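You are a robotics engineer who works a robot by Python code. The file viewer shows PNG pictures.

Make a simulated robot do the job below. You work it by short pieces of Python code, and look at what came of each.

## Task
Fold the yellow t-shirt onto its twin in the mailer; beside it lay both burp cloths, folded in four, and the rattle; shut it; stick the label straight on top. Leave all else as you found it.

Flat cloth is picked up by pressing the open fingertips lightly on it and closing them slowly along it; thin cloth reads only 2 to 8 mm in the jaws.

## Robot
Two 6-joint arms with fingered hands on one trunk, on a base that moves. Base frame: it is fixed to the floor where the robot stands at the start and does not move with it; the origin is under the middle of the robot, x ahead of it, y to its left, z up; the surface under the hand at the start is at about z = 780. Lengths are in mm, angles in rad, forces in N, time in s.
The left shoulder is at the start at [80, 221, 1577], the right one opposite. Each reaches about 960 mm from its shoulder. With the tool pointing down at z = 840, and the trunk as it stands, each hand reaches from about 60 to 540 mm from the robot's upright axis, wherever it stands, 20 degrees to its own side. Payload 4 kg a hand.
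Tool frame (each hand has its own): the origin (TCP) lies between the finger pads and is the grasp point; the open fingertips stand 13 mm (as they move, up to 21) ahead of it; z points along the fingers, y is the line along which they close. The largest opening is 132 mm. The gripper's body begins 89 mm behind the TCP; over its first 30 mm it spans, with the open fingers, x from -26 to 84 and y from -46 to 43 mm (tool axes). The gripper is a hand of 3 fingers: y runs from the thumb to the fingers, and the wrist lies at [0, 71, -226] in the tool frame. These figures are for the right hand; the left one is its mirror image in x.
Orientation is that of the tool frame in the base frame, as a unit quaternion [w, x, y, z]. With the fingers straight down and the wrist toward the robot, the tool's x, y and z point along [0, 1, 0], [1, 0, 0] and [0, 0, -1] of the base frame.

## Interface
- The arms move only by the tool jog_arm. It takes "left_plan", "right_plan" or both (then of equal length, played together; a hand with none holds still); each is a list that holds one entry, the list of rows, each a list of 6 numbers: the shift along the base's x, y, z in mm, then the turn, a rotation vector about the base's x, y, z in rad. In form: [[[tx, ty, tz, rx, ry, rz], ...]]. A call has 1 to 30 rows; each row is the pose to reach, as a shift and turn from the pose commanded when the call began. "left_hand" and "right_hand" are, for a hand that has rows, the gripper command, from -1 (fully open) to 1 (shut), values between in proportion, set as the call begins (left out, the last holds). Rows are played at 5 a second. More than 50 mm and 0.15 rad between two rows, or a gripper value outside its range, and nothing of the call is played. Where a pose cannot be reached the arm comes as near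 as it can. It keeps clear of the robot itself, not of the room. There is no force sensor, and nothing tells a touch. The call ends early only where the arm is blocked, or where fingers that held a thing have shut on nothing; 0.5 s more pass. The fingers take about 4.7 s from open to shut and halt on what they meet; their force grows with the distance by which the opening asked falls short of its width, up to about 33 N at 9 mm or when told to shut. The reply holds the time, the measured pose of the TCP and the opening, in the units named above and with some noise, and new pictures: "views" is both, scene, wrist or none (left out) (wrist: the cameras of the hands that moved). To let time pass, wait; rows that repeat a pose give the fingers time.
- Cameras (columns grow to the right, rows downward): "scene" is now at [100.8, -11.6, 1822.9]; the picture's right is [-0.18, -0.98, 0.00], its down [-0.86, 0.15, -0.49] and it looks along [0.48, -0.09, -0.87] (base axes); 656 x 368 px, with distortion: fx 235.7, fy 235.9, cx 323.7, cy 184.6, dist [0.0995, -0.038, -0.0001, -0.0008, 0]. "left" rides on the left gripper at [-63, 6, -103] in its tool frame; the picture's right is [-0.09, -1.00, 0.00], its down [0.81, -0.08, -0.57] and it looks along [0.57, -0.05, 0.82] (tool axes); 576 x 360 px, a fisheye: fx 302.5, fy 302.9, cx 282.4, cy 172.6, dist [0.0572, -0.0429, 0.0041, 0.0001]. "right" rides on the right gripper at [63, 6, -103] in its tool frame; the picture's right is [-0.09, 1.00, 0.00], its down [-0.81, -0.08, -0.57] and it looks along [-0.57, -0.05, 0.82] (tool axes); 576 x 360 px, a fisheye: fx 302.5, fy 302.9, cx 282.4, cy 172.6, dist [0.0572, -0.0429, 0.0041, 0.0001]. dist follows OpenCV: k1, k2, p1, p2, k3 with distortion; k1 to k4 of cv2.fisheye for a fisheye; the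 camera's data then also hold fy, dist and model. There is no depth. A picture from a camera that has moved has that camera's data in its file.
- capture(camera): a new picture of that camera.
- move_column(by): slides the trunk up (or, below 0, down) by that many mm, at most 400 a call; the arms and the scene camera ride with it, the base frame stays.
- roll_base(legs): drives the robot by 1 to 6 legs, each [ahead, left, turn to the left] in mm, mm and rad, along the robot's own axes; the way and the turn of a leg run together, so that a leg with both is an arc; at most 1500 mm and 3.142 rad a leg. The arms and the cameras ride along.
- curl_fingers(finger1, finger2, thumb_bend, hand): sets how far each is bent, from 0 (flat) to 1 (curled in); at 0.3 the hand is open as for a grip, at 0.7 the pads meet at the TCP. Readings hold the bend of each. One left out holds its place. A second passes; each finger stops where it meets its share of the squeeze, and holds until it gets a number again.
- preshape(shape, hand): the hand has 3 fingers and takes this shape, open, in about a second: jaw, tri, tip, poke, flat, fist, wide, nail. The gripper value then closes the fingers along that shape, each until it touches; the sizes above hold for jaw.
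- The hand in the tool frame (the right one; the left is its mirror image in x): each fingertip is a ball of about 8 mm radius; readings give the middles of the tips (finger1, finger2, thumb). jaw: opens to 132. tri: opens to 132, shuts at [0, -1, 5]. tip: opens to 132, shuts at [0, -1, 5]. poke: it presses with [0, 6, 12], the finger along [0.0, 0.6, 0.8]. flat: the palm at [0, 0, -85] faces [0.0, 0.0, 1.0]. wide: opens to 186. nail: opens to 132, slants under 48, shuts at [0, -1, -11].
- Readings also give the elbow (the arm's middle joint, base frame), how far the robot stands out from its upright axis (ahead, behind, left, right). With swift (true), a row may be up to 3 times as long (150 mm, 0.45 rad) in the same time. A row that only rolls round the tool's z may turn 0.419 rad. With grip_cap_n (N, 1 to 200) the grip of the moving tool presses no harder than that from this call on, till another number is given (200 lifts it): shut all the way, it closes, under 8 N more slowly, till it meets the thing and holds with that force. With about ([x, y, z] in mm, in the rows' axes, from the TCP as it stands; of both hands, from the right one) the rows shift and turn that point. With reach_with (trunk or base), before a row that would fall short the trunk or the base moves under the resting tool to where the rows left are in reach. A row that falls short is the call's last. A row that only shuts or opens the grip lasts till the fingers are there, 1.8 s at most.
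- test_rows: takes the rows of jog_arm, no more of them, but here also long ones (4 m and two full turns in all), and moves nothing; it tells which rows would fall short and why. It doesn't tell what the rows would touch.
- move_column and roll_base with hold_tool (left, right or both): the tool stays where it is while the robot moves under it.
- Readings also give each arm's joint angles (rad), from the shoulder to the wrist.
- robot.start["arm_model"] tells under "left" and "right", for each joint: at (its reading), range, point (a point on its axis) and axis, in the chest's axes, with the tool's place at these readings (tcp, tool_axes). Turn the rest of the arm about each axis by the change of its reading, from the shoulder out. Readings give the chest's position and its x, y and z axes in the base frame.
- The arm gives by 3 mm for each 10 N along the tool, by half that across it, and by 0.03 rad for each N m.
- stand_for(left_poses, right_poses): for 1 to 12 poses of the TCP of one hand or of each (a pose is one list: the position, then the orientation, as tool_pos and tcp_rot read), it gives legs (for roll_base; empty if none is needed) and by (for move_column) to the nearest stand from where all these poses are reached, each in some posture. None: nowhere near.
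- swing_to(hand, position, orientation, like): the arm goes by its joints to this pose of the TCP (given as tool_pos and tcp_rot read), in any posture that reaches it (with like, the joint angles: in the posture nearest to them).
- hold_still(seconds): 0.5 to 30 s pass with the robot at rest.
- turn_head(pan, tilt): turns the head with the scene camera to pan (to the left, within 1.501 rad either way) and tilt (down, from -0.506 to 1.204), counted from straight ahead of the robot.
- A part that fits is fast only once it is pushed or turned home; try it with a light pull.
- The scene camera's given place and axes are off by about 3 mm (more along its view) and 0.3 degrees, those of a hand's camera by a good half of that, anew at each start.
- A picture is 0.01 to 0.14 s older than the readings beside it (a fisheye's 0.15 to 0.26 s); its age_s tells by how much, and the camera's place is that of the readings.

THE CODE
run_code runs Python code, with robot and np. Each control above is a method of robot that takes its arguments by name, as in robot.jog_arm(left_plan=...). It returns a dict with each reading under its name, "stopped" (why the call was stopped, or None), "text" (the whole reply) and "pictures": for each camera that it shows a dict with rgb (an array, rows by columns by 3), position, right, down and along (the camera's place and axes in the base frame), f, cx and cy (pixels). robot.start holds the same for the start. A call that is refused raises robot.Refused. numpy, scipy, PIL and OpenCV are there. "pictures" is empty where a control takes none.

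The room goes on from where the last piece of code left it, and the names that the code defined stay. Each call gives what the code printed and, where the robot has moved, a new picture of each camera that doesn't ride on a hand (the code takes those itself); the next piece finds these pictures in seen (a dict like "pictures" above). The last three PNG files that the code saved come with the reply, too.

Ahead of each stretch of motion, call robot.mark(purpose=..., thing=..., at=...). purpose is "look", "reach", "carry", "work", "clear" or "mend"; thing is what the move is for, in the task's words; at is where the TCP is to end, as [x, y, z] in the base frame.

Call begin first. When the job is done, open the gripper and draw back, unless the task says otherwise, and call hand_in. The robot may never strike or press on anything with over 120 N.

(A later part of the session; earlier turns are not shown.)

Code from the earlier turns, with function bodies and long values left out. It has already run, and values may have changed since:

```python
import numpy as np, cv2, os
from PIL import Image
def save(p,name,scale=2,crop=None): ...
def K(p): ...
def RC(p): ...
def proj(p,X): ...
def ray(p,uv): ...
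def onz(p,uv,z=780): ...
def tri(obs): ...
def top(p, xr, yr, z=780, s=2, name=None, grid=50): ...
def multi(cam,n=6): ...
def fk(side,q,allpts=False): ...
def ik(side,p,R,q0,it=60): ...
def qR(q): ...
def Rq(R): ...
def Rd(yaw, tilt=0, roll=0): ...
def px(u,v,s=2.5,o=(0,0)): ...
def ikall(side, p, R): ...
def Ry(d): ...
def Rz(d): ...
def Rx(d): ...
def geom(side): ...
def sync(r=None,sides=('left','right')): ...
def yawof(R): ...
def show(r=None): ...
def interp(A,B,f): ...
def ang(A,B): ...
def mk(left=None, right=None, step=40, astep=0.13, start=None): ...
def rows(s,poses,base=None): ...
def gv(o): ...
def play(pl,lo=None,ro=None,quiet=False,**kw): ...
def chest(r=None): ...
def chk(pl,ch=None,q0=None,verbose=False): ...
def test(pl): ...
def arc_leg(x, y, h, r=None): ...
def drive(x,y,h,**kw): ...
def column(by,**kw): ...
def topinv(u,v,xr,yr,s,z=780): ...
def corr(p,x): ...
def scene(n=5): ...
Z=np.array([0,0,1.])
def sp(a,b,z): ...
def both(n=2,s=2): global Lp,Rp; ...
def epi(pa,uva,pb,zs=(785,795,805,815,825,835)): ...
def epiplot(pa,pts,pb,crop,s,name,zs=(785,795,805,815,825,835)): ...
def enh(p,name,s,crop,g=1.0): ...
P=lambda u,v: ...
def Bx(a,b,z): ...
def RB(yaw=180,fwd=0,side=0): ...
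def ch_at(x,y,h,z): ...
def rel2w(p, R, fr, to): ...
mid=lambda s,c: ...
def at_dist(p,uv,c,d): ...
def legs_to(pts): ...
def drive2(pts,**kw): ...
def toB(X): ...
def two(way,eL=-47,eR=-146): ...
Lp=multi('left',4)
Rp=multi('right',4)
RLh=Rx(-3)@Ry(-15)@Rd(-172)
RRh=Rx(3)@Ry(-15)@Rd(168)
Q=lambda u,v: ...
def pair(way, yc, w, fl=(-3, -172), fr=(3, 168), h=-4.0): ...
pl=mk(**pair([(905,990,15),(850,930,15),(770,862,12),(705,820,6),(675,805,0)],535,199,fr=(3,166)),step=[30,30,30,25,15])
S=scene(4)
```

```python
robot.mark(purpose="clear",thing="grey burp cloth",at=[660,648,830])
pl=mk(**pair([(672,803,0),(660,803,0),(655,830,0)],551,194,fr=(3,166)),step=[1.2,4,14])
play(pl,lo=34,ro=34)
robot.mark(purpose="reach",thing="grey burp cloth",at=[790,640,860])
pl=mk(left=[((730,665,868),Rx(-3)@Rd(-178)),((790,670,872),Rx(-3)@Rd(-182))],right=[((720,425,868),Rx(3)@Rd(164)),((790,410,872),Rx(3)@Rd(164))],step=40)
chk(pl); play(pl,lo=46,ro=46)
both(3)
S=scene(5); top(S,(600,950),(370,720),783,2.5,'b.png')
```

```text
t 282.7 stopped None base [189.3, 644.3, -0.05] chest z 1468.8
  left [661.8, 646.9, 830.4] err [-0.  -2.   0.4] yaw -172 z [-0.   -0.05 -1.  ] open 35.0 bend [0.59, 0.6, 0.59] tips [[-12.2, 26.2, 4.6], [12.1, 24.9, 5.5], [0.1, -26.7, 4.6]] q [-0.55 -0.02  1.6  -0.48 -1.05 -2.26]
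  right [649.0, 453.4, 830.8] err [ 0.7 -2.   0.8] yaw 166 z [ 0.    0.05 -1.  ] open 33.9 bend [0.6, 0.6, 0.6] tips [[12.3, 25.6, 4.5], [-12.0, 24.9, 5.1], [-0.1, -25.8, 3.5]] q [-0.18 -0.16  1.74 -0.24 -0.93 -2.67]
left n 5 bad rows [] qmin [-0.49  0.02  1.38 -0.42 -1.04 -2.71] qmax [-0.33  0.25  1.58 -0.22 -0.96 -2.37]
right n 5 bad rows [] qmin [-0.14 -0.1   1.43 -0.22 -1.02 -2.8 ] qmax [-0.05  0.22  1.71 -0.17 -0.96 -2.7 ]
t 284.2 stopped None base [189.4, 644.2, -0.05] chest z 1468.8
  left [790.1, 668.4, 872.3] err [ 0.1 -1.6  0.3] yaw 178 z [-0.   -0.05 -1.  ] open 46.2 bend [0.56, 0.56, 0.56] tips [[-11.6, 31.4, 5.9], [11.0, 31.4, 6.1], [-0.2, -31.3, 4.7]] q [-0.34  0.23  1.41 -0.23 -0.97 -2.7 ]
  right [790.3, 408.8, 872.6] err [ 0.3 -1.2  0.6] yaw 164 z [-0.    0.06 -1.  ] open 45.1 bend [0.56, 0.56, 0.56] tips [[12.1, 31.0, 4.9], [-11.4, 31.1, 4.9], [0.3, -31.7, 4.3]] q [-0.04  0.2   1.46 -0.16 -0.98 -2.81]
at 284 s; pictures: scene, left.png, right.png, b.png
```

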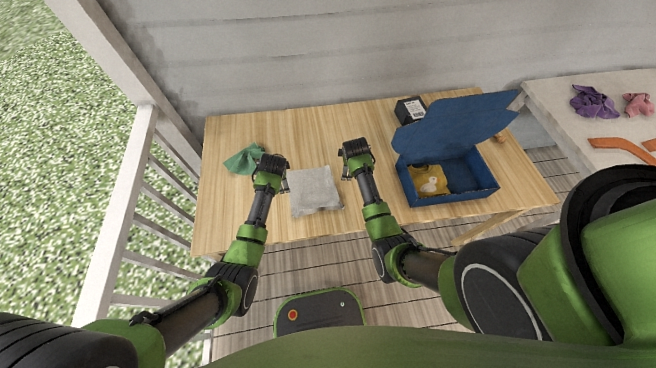

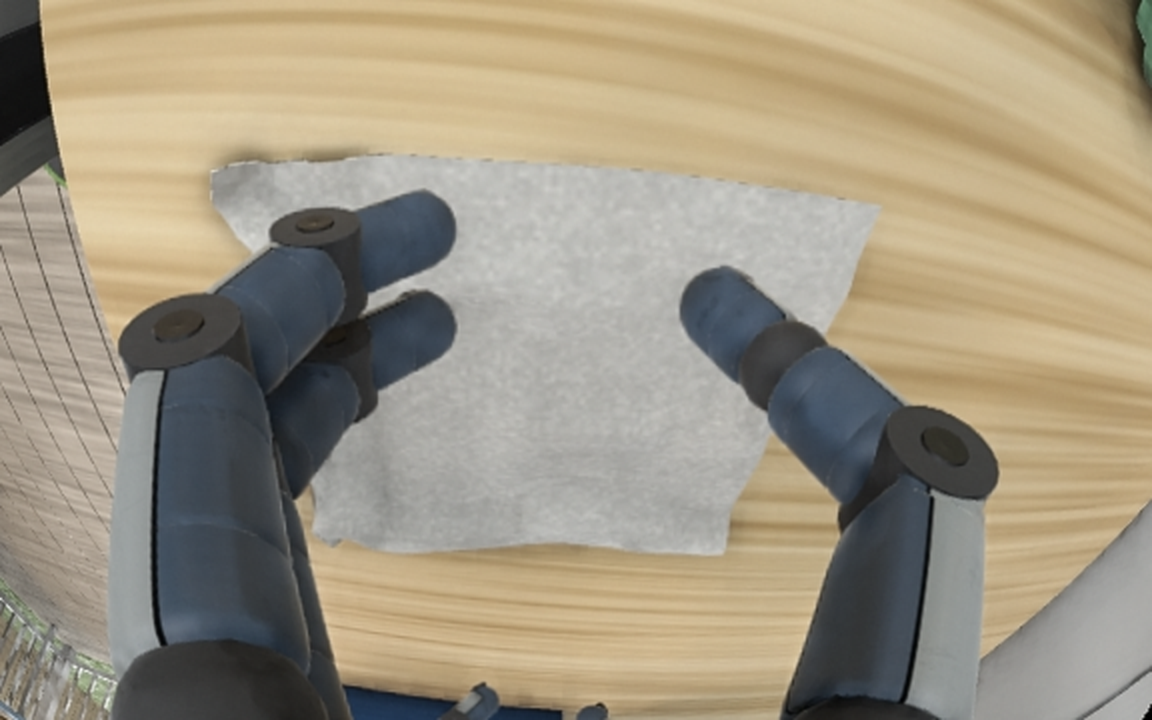

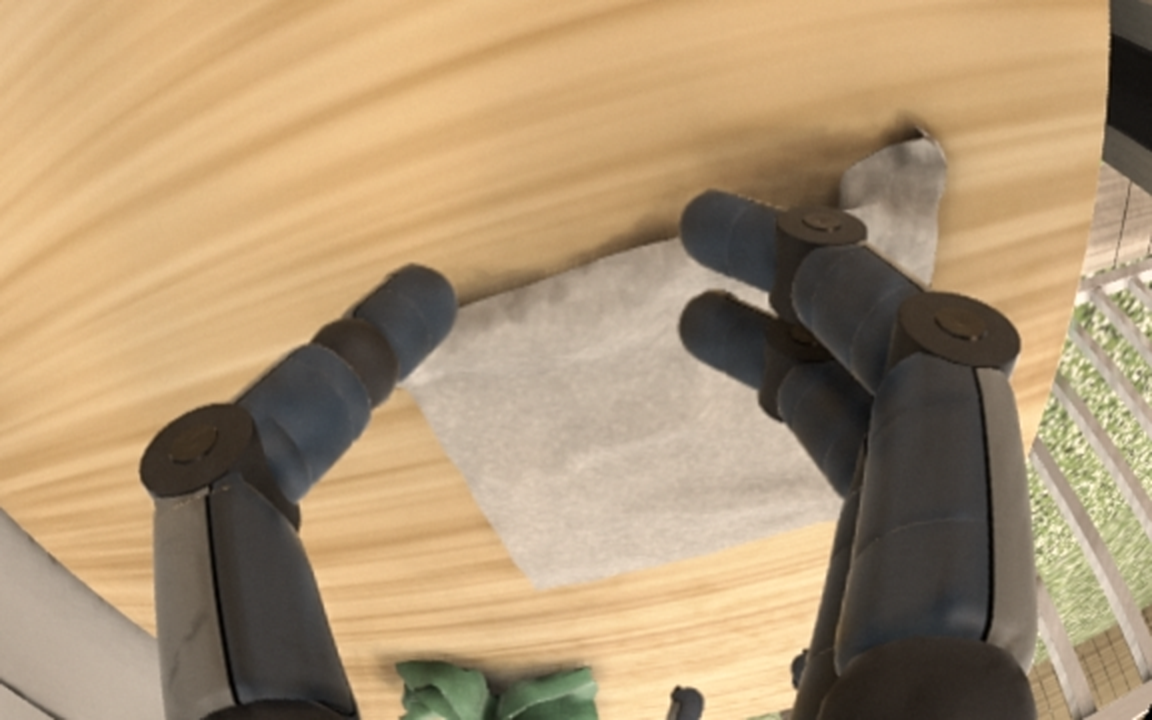

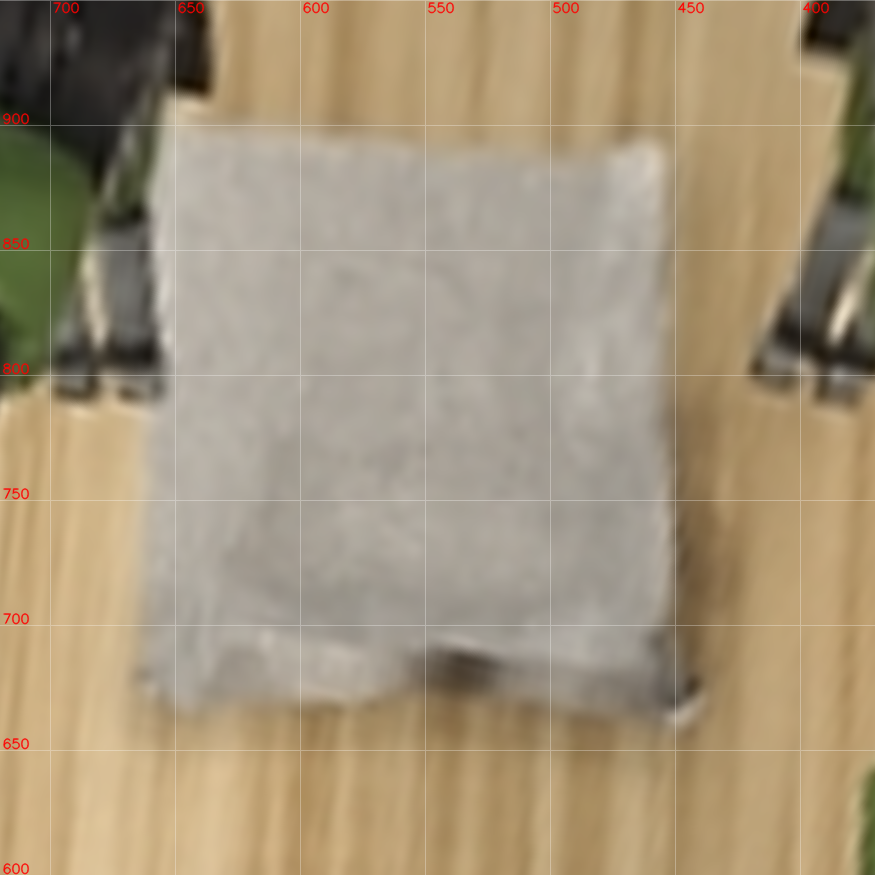

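```python
Lp=multi('left',8);Rp=multi('right',8)
enh(Rp,'right.png',4.5,(180,50,490,220),1.0)
enh(Lp,'left.png',5,(140,220,390,300),1.0)
a=top(Lp,(630,930),(410,700),783,2); b=top(Rp,(630,930),(410,700),783,2)
Image.fromarray(np.hstack([a,b])).save('b.png')
```

```text
at 284 s; pictures: right.png, left.png, b.png
```

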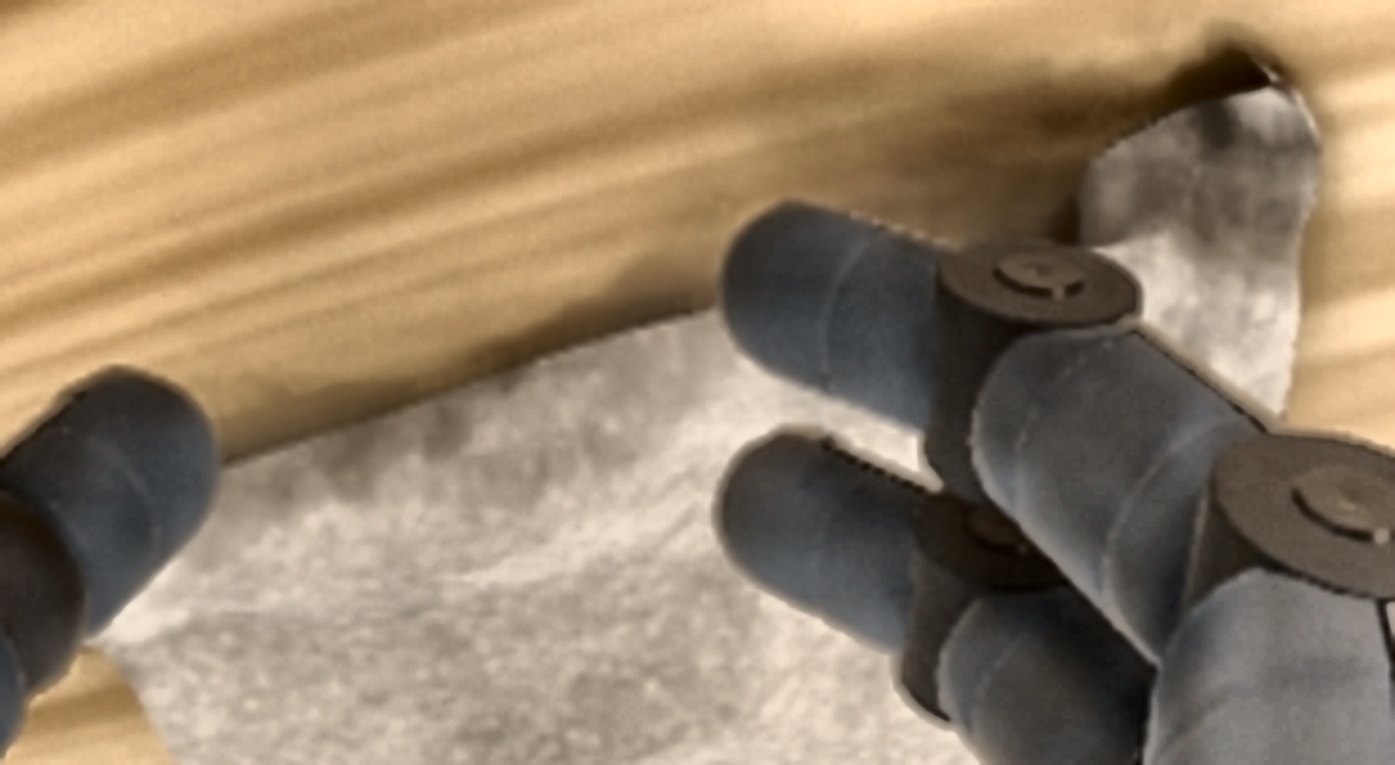

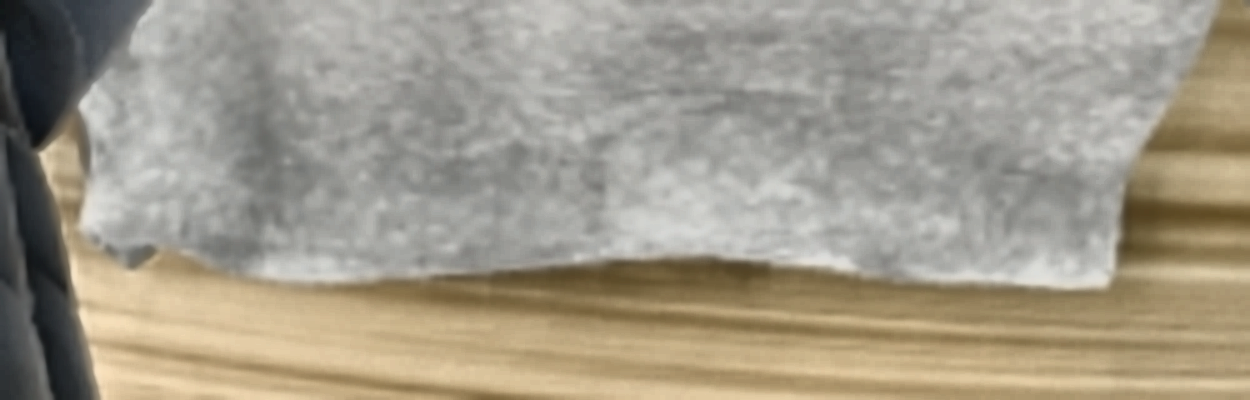

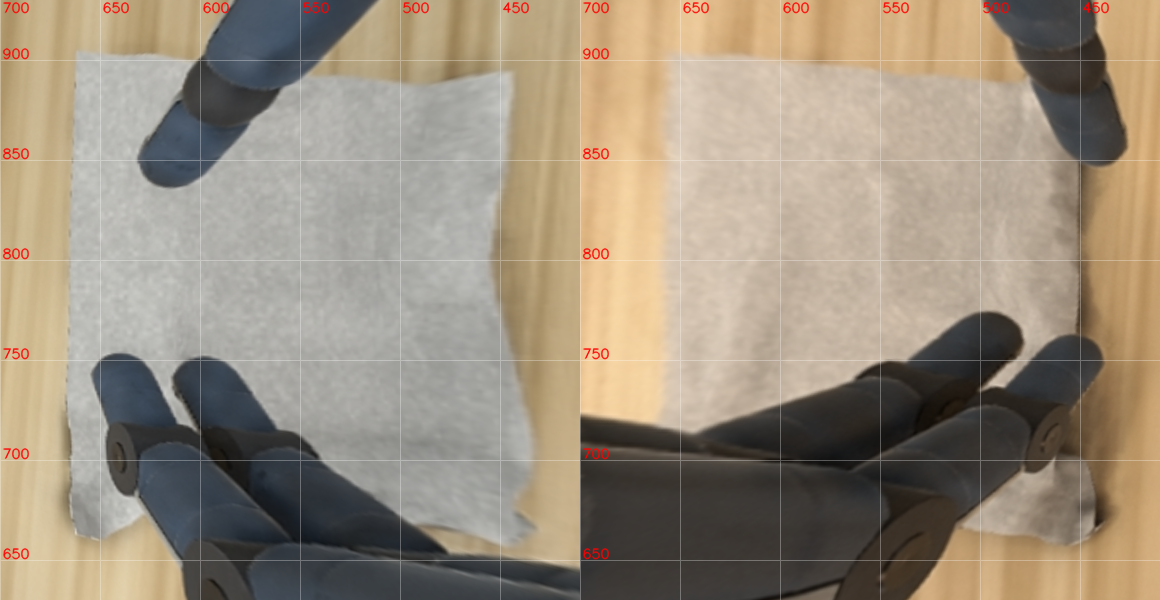

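```python
RLm=Rx(-1)@Rd(-180)
pl=mk(left=[((783,640,820),RLm),((783,637,793.5),RLm)],step=[35,12])
play(pl)
robot.mark(purpose="work",thing="grey burp cloth",at=[783,700,794])
pl=mk(left=[((783,702,793.5),RLm)],step=9)
chk(pl); play(pl)
both(3)
S=scene(5); top(S,(600,950),(420,770),783,2.5,'b.png')
```

```text
t 285.7 stopped None base [189.3, 644.3, -0.05] chest z 1468.9
  left [782.9, 635.2, 795.1] err [-0.1 -1.8  1.6] yaw 180 z [ 0.   -0.02 -1.  ] open 46.4 bend [0.56, 0.56, 0.56] tips [[-11.6, 31.4, 5.9], [11.0, 31.4, 6.1], [-0.2, -31.3, 4.7]] q [-0.43  0.31  1.07 -0.42 -0.78 -2.45]
  right [790.3, 408.5, 872.6] err [ 0.3 -1.5  0.6] yaw 164 z [ 0.    0.06 -1.  ] open 45.1 bend [0.56, 0.56, 0.56] tips [[12.1, 31.0, 4.9], [-11.4, 31.1, 4.9], [0.3, -31.7, 4.3]] q [-0.04  0.2   1.45 -0.16 -0.98 -2.81]
left n 8 bad rows [] qmin [-0.41  0.24  1.06 -0.4  -0.76 -2.64] qmax [-0.3   0.31  1.16 -0.3  -0.75 -2.48]
t 287.8 stopped None base [189.3, 644.3, -0.05] chest z 1468.8
  left [783.7, 699.1, 795.1] err [ 0.7 -2.9  1.6] yaw -180 z [-0.   -0.02 -1.  ] open 46.2 bend [0.56, 0.56, 0.56] tips [[-11.6, 31.4, 5.9], [11.0, 31.4, 6.1], [-0.2, -31.3, 4.7]] q [-0.3   0.23  1.18 -0.31 -0.77 -2.63]
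  right [790.3, 408.5, 872.4] err [ 0.3 -1.5  0.4] yaw 164 z [ 0.    0.06 -1.  ] open 45.1 bend [0.56, 0.56, 0.56] tips [[12.1, 31.0, 4.9], [-11.4, 31.1, 4.9], [0.3, -31.7, 4.3]] q [-0.04  0.2   1.45 -0.16 -0.98 -2.81]
at 288 s; pictures: scene, left.png, right.png, b.png
```

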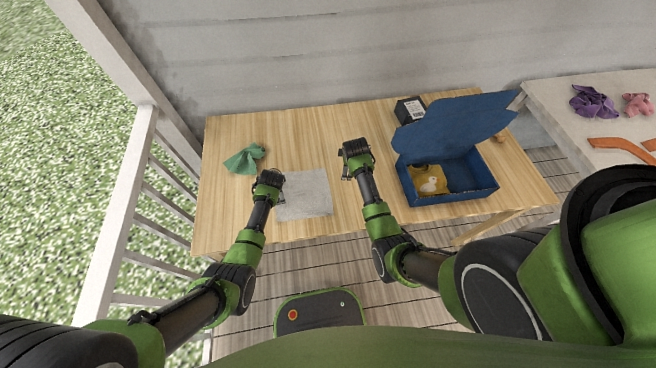

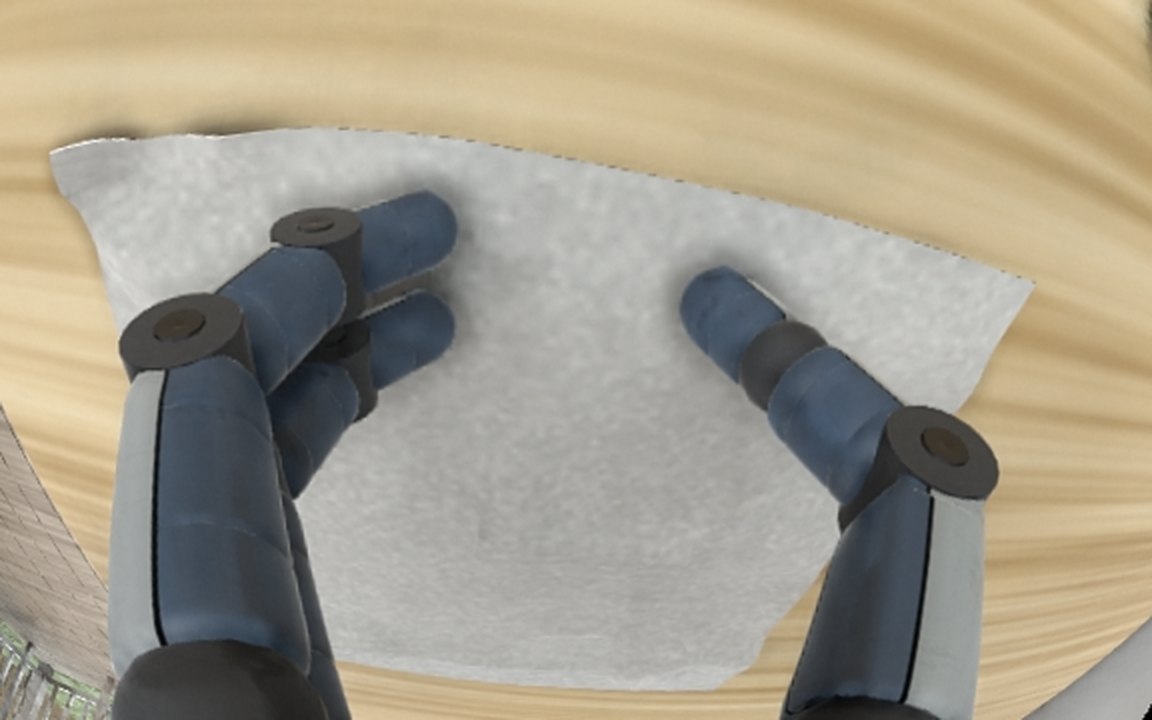

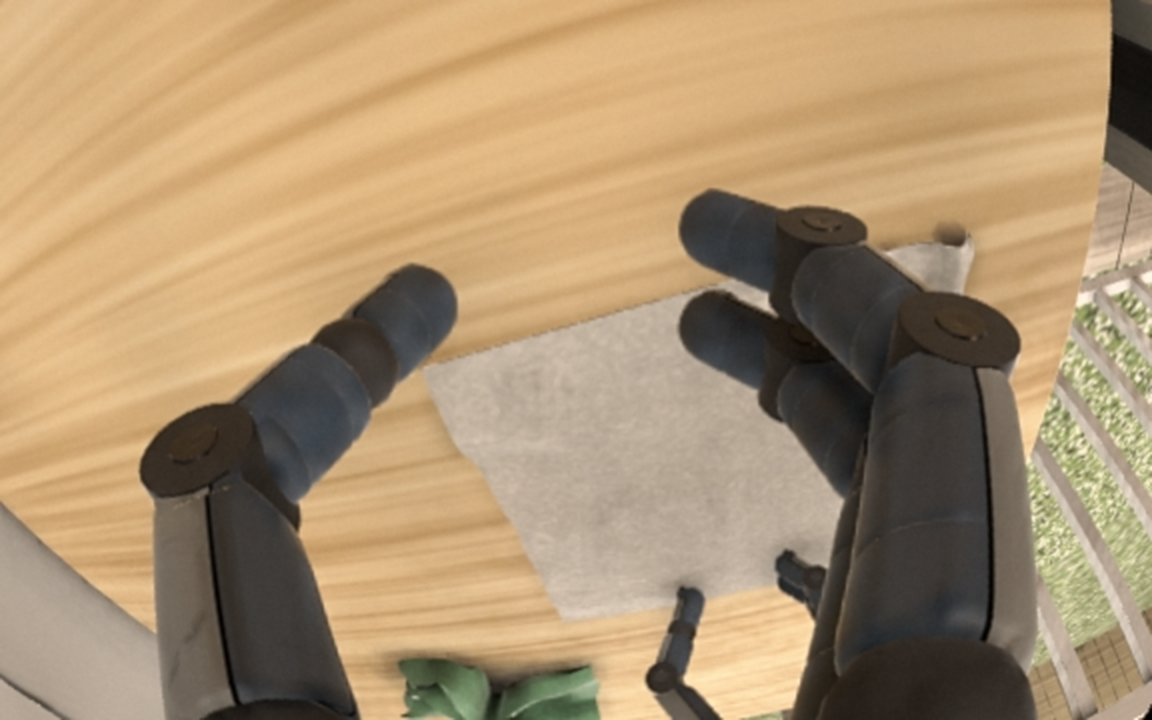

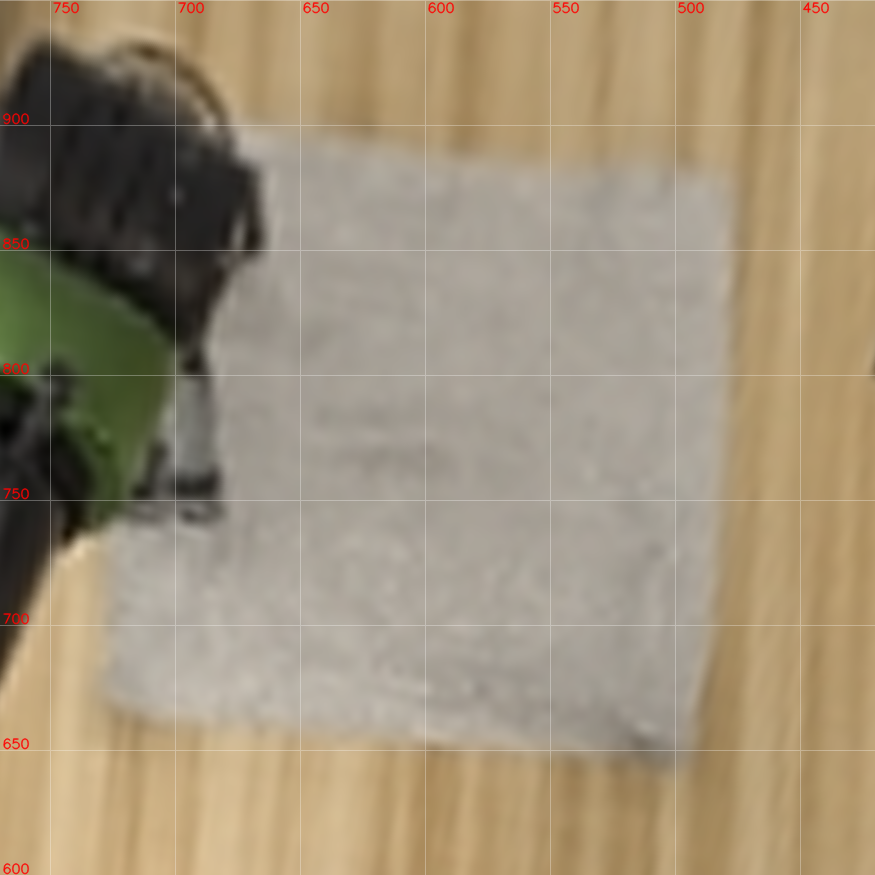

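```python
cs=dict(FL=onz(Lp,[P(1035,283)],782)[0],NL=onz(Lp,[P(50,153)],785)[0],FR=onz(Rp,[P(424,369)],782)[0],NR=onz(Rp,[P(968,232)],785)[0])
print(cs, onz(Rp,[P(562,620)],782))
print('mid L',(cs['FL']+cs['NL'])/2,'mid R',(cs['FR']+cs['NR'])/2)
a=top(Lp,(620,930),(450,760),783,2); b=top(Rp,(620,930),(450,760),783,2)
Image.fromarray(np.hstack([a,b])).save('b.png')
```

```text
{'FL': array([905.9, 713.7, 782. ]), 'NL': array([660.6, 727.8, 785. ]), 'FR': array([877. , 472.8, 782. ]), 'NR': array([649.8, 487.1, 785. ])} [[905.6 702.9 782. ]]
mid L [783.25 720.75 783.5 ] mid R [763.4  479.95 783.5 ]
at 288 s; pictures: b.png
```

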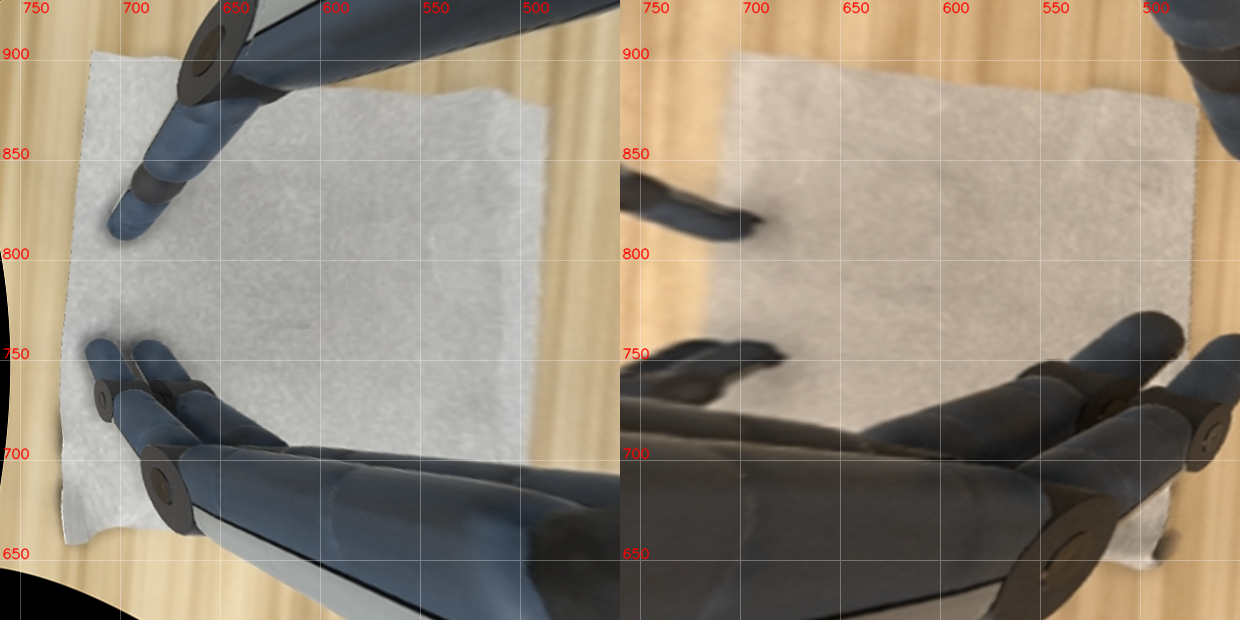

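```python
RRm=Rx(1)@Rd(173); gR=np.array([763,509,792.5]); gL=np.array([782,701,793.])
robot.mark(purpose="reach",thing="grey burp cloth",at=[float(v) for v in gR])
pl=mk(right=[(gR+[2,-10,30],RRm),(gR,RRm)],step=[35,12]); chk(pl)
play(pl,ro=46)
robot.mark(purpose="work",thing="grey burp cloth",at=[720,700,803])
play({'left':[(gL,RLm)]*9,'right':[(gR,RRm)]*9},lo=0,ro=0)
pl=mk(left=[(gL+Z*20,RLm),(gL+[20,-2,95],Ry(-12)@RLm),(gL+[35,-4,140],Ry(-25)@RLm)],right=[(gR+Z*20,RRm),(gR+[20,-3,95],Ry(-12)@Rx(1)@Rd(171)),(gR+[35,-5,140],Ry(-25)@Rx(1)@Rd(170))],step=[10,25,25])
chk(pl); play(pl)
both()
S=scene(4); enh(S,'a.png',7,(250,130,380,240),0.5)
```

```text
right n 6 bad rows [] qmin [-0.27  0.18  1.22 -0.29 -0.94 -2.78] qmax [-0.11  0.2   1.41 -0.19 -0.77 -2.65]
t 289.6 stopped None base [189.3, 644.2, -0.05] chest z 1468.9
  left [783.4, 699.8, 795.2] err [ 0.4 -2.2  1.7] yaw -180 z [ 0.   -0.02 -1.  ] open 46.9 bend [0.56, 0.56, 0.56] tips [[-11.6, 31.4, 5.9], [11.5, 31.5, 4.9], [-0.2, -31.3, 4.7]] q [-0.3   0.23  1.18 -0.31 -0.76 -2.63]
  right [764.2, 508.1, 794.7] err [ 1.2 -0.9  2.2] yaw 173 z [-0.    0.02 -1.  ] open 45.3 bend [0.56, 0.56, 0.56] tips [[12.1, 31.0, 4.9], [-11.4, 31.1, 4.9], [0.3, -31.7, 4.3]] q [-0.26  0.19  1.24 -0.29 -0.78 -2.66]
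t 292.0 stopped None base [189.3, 644.2, -0.05] chest z 1468.9
  left [783.2, 699.7, 795.7] err [ 1.2 -1.3  2.7] yaw -180 z [ 0.01 -0.02 -1.  ] open 0.0 bend [0.69, 0.7, 0.7] tips [[-12.2, 9.9, 5.9], [12.1, 7.1, 6.0], [-0.1, -5.8, 4.5]] q [-0.3   0.23  1.18 -0.31 -0.76 -2.63]
  right [764.9, 508.9, 796.0] err [ 1.9 -0.1  3.5] yaw 173 z [ 0.    0.02 -1.  ] open 0.0 bend [0.71, 0.71, 0.7] tips [[11.8, 6.1, 6.1], [-12.0, 4.8, 7.3], [-0.2, -8.3, 4.6]] q [-0.26  0.19  1.24 -0.28 -0.78 -2.66]
left n 8 bad rows [] qmin [-0.35  0.07  1.2  -0.57 -0.82 -2.66] qmax [-0.3   0.23  1.64 -0.28 -0.69 -2.5 ]
right n 8 bad rows [] qmin [-0.29  0.02  1.25 -0.52 -0.83 -2.68] qmax [-0.26  0.19  1.69 -0.28 -0.68 -2.47]
t 294.4 stopped None base [189.3, 644.3, -0.05] chest z 1468.8
  left [816.7, 695.3, 934.0] err [-0.3 -1.7  1. ] yaw 180 z [ 0.42 -0.02 -0.91] open 0.0 bend [0.7, 0.71, 0.7] tips [[-11.7, 7.7, 4.2], [11.8, 4.9, 5.7], [-1.0, -3.7, 4.3]] q [-0.36  0.06  1.66 -0.57 -0.7  -2.49]
  right [799.1, 503.0, 932.9] err [ 1.1 -1.   0.4] yaw 169 z [ 0.42  0.02 -0.91] open 0.0 bend [0.71, 0.71, 0.7] tips [[12.7, 4.4, 5.0], [-11.8, 4.0, 5.4], [0.1, -4.9, 3.6]] q [-0.29  0.02  1.71 -0.51 -0.69 -2.47]
at 295 s; pictures: scene, left.png, right.png, a.png
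```

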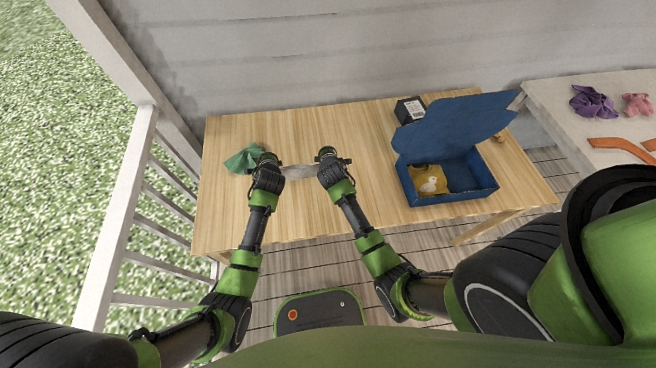

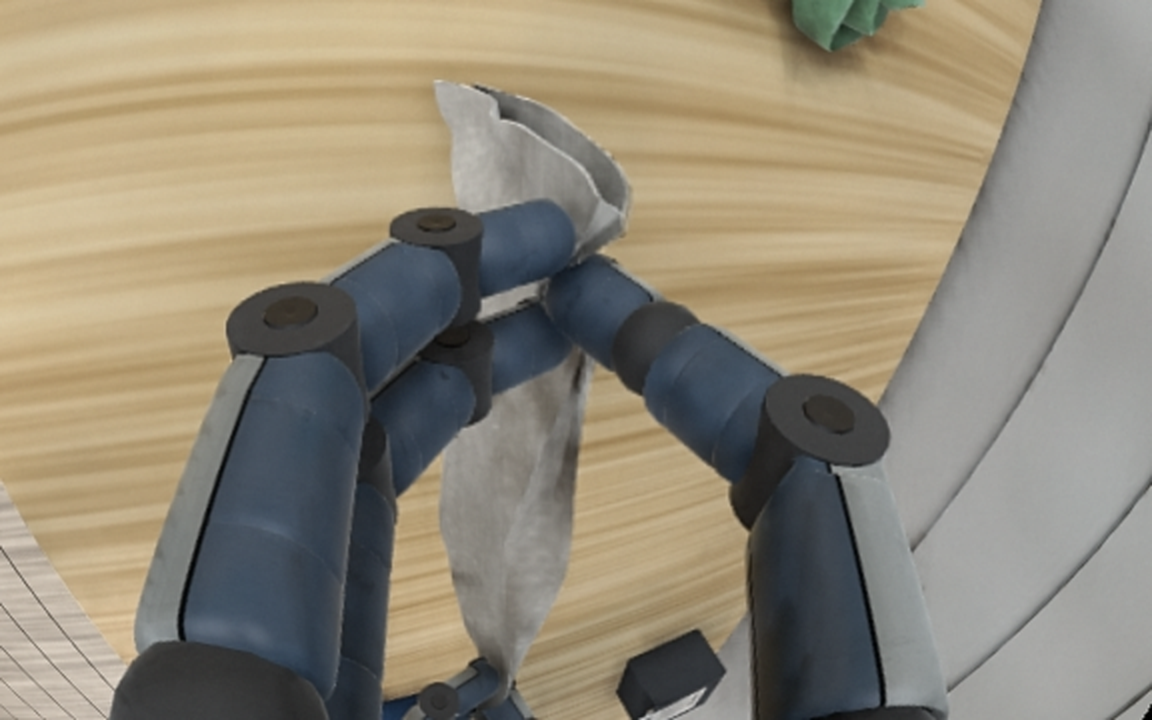

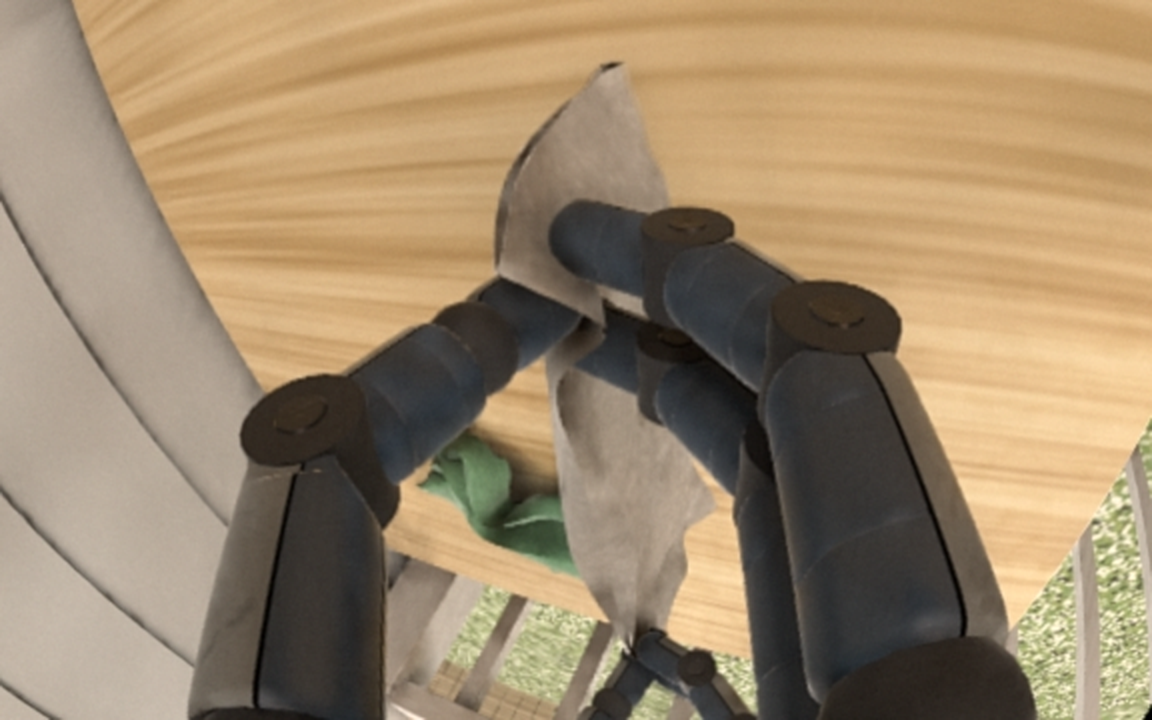

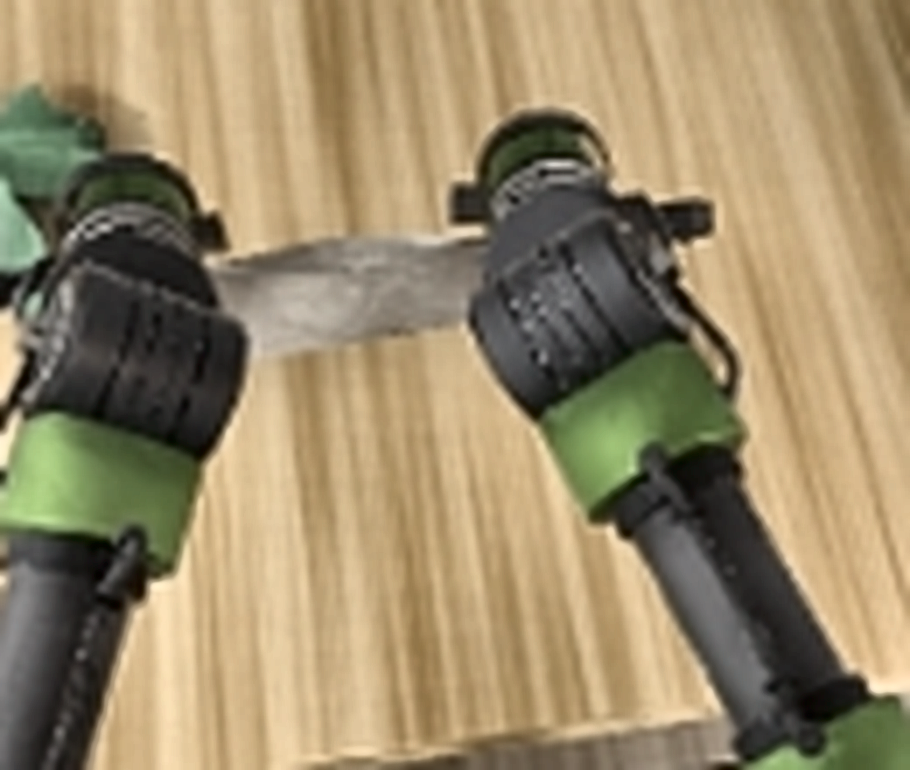

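```python
pl=mk(**pair([(806,903,25),(765,862,22),(720,826,15),(688,803,8)],598,194,fl=(-1,-180),fr=(1,170),h=-5),step=[20,22,22,16])
chk(pl); play(pl)
both()
S=scene(4); top(S,(600,950),(420,770),783,2.5,'b.png')
```

```text
left n 11 bad rows [] qmin [-0.4  -0.07  1.53 -0.69 -0.73 -2.45] qmax [-0.36  0.07  1.6  -0.48 -0.61 -2.32]
right n 11 bad rows [] qmin [-0.36 -0.1   1.56 -0.63 -0.74 -2.43] qmax [-0.29  0.02  1.65 -0.49 -0.6  -2.31]
t 297.7 stopped None base [189.3, 644.3, -0.05] chest z 1468.8
  left [696.9, 703.3, 803.1] err [-0.  -1.6  0.1] yaw -180 z [ 0.14 -0.02 -0.99] open 0.0 bend [0.7, 0.71, 0.7] tips [[-12.4, 7.3, 5.7], [11.8, 4.9, 5.7], [-1.0, -3.7, 4.3]] q [-0.41 -0.08  1.54 -0.5  -0.73 -2.42]
  right [680.6, 511.0, 803.6] err [ 0.6 -0.7  0.6] yaw 170 z [ 0.14  0.02 -0.99] open 0.0 bend [0.71, 0.71, 0.7] tips [[12.7, 4.4, 5.0], [-11.8, 4.0, 5.4], [0.1, -4.9, 3.6]] q [-0.36 -0.11  1.58 -0.5  -0.74 -2.4 ]
at 298 s; pictures: scene, left.png, right.png, b.png
```

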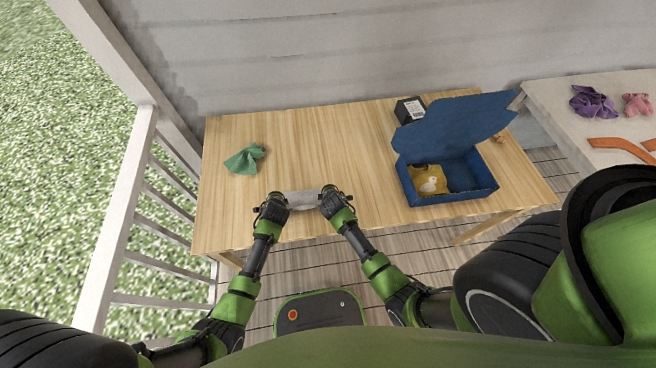

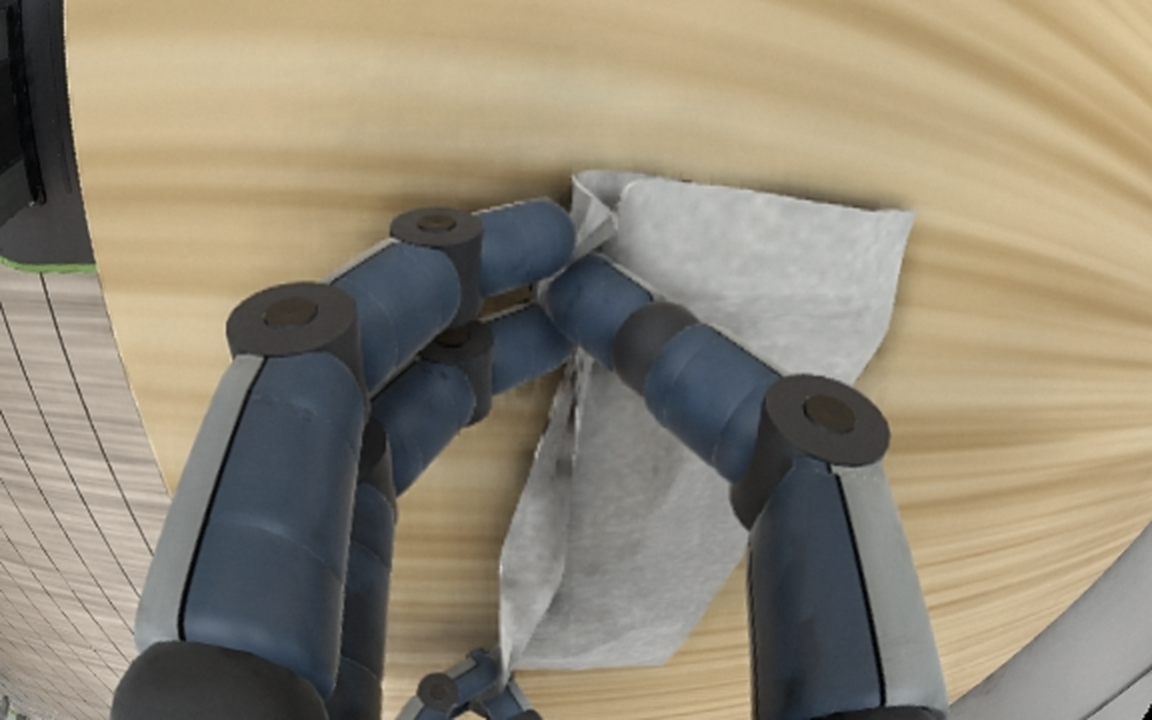

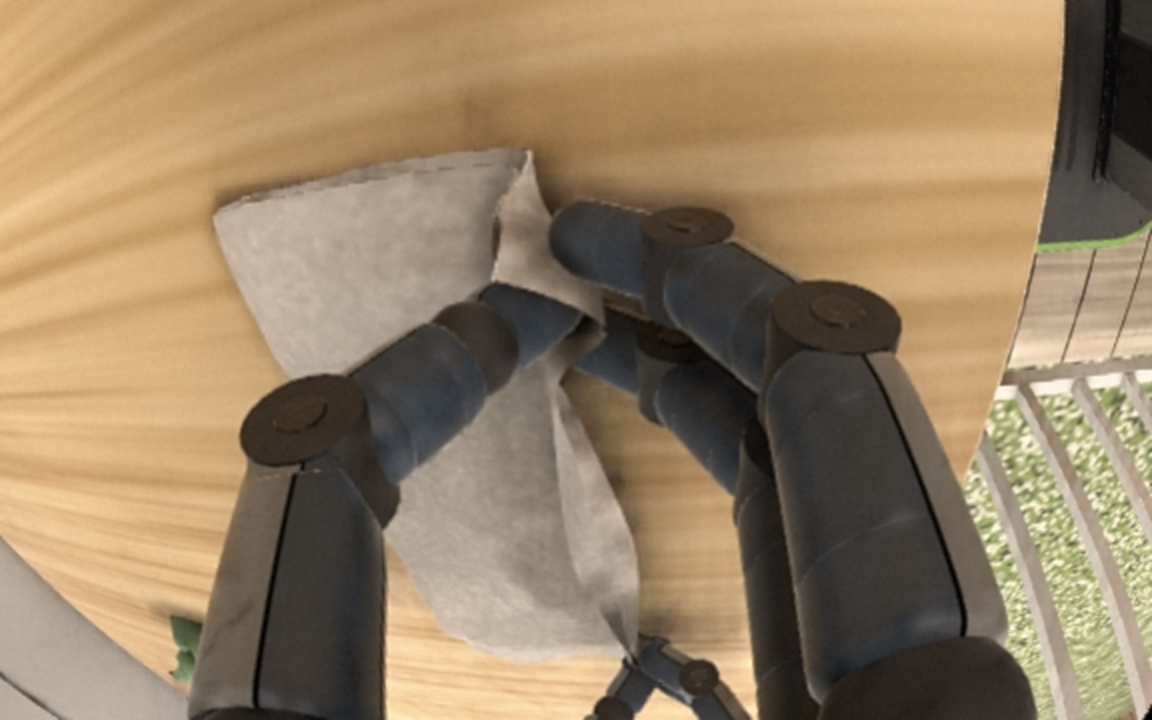

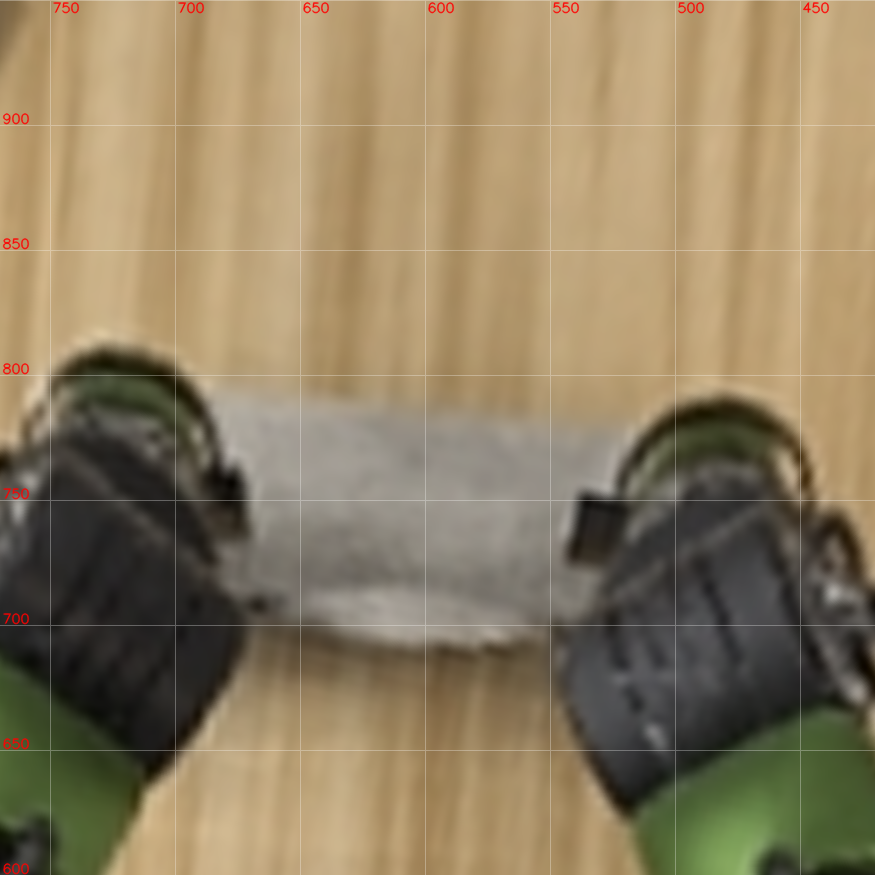

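```python
robot.mark(purpose="clear",thing="grey burp cloth",at=[655,707,835])
pl=mk(**pair([(684,802,6),(650,801,4),(645,835,2)],608,194,fl=(-1,-180),fr=(1,170),h=-5),step=[1.4,6,18])
play(pl,lo=32,ro=32)
robot.mark(purpose="reach",thing="grey burp cloth",at=[730,605,860])
pl=mk(left=[((690,680,862),Rd(-150)),((728,615,862),Rd(-96))],right=[((660,440,870),Rx(4)@Rd(168)),((700,350,885),Rx(8)@Rd(158))],step=40,astep=0.14)
chk(pl); test(pl)
play(pl,lo=110,ro=46)
both()
S=scene(4); top(S,(600,950),(420,770),783,2.5,'b.png')
```

```text
t 300.7 stopped None base [189.3, 644.2, -0.05] chest z 1468.8
  left [652.6, 706.5, 834.9] err [-1.  -1.5 -0.1] yaw -180 z [ 0.04 -0.01 -1.  ] open 32.3 bend [0.6, 0.6, 0.6] tips [[-12.4, 24.1, 4.1], [11.5, 24.1, 5.1], [0.3, -24.7, 4.0]] q [-0.43 -0.15  1.73 -0.39 -0.94 -2.53]
  right [637.3, 513.3, 835.2] err [ 0.6 -1.5  0.2] yaw 170 z [ 0.04  0.02 -1.  ] open 33.0 bend [0.6, 0.6, 0.6] tips [[12.5, 24.7, 4.6], [-11.8, 23.4, 5.0], [0.5, -25.9, 4.1]] q [-0.38 -0.18  1.76 -0.39 -0.94 -2.5 ]
left n 11 bad rows [] qmin [-0.57 -0.09  1.03 -0.7  -1.83 -2.39] qmax [-0.45  0.47  1.69 -0.46 -1.03 -1.11]
right n 11 bad rows [] qmin [-0.31 -0.17  1.73 -0.33 -1.08 -2.9 ] qmax [ 0.15 -0.    1.82 -0.02 -0.96 -2.58]
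every row is in reach
left fingertips at the last pose, as now bent (base frame): [[713.0, 591.0, 857.0], [737.0, 588.0, 857.0], [730.0, 638.0, 858.0]]
right fingertips at the last pose, as now bent (base frame): [[673.0, 347.0, 880.0], [683.0, 369.0, 883.0], [725.0, 339.0, 880.0]]
t 303.7 stopped None base [189.3, 644.3, -0.05] chest z 1468.8
  left [727.4, 613.5, 862.0] err [-0.6 -1.5  0. ] yaw -96 z [ 0.  0. -1.] open 111.8 bend [0.37, 0.37, 0.36] tips [[-11.6, 63.1, 5.9], [11.2, 62.9, 6.4], [0.1, -63.1, 5.1]] q [-0.58  0.45  1.06 -0.62 -1.84 -1.12]
  right [700.4, 348.4, 885.6] err [ 0.4 -1.6  0.6] yaw 158 z [ 0.    0.14 -0.99] open 45.8 bend [0.56, 0.56, 0.56] tips [[11.8, 30.5, 5.6], [-11.4, 30.8, 4.7], [0.1, -32.3, 3.9]] q [ 0.15 -0.01  1.75 -0.01 -1.08 -2.91]
at 304 s; pictures: scene, left.png, right.png, b.png
```

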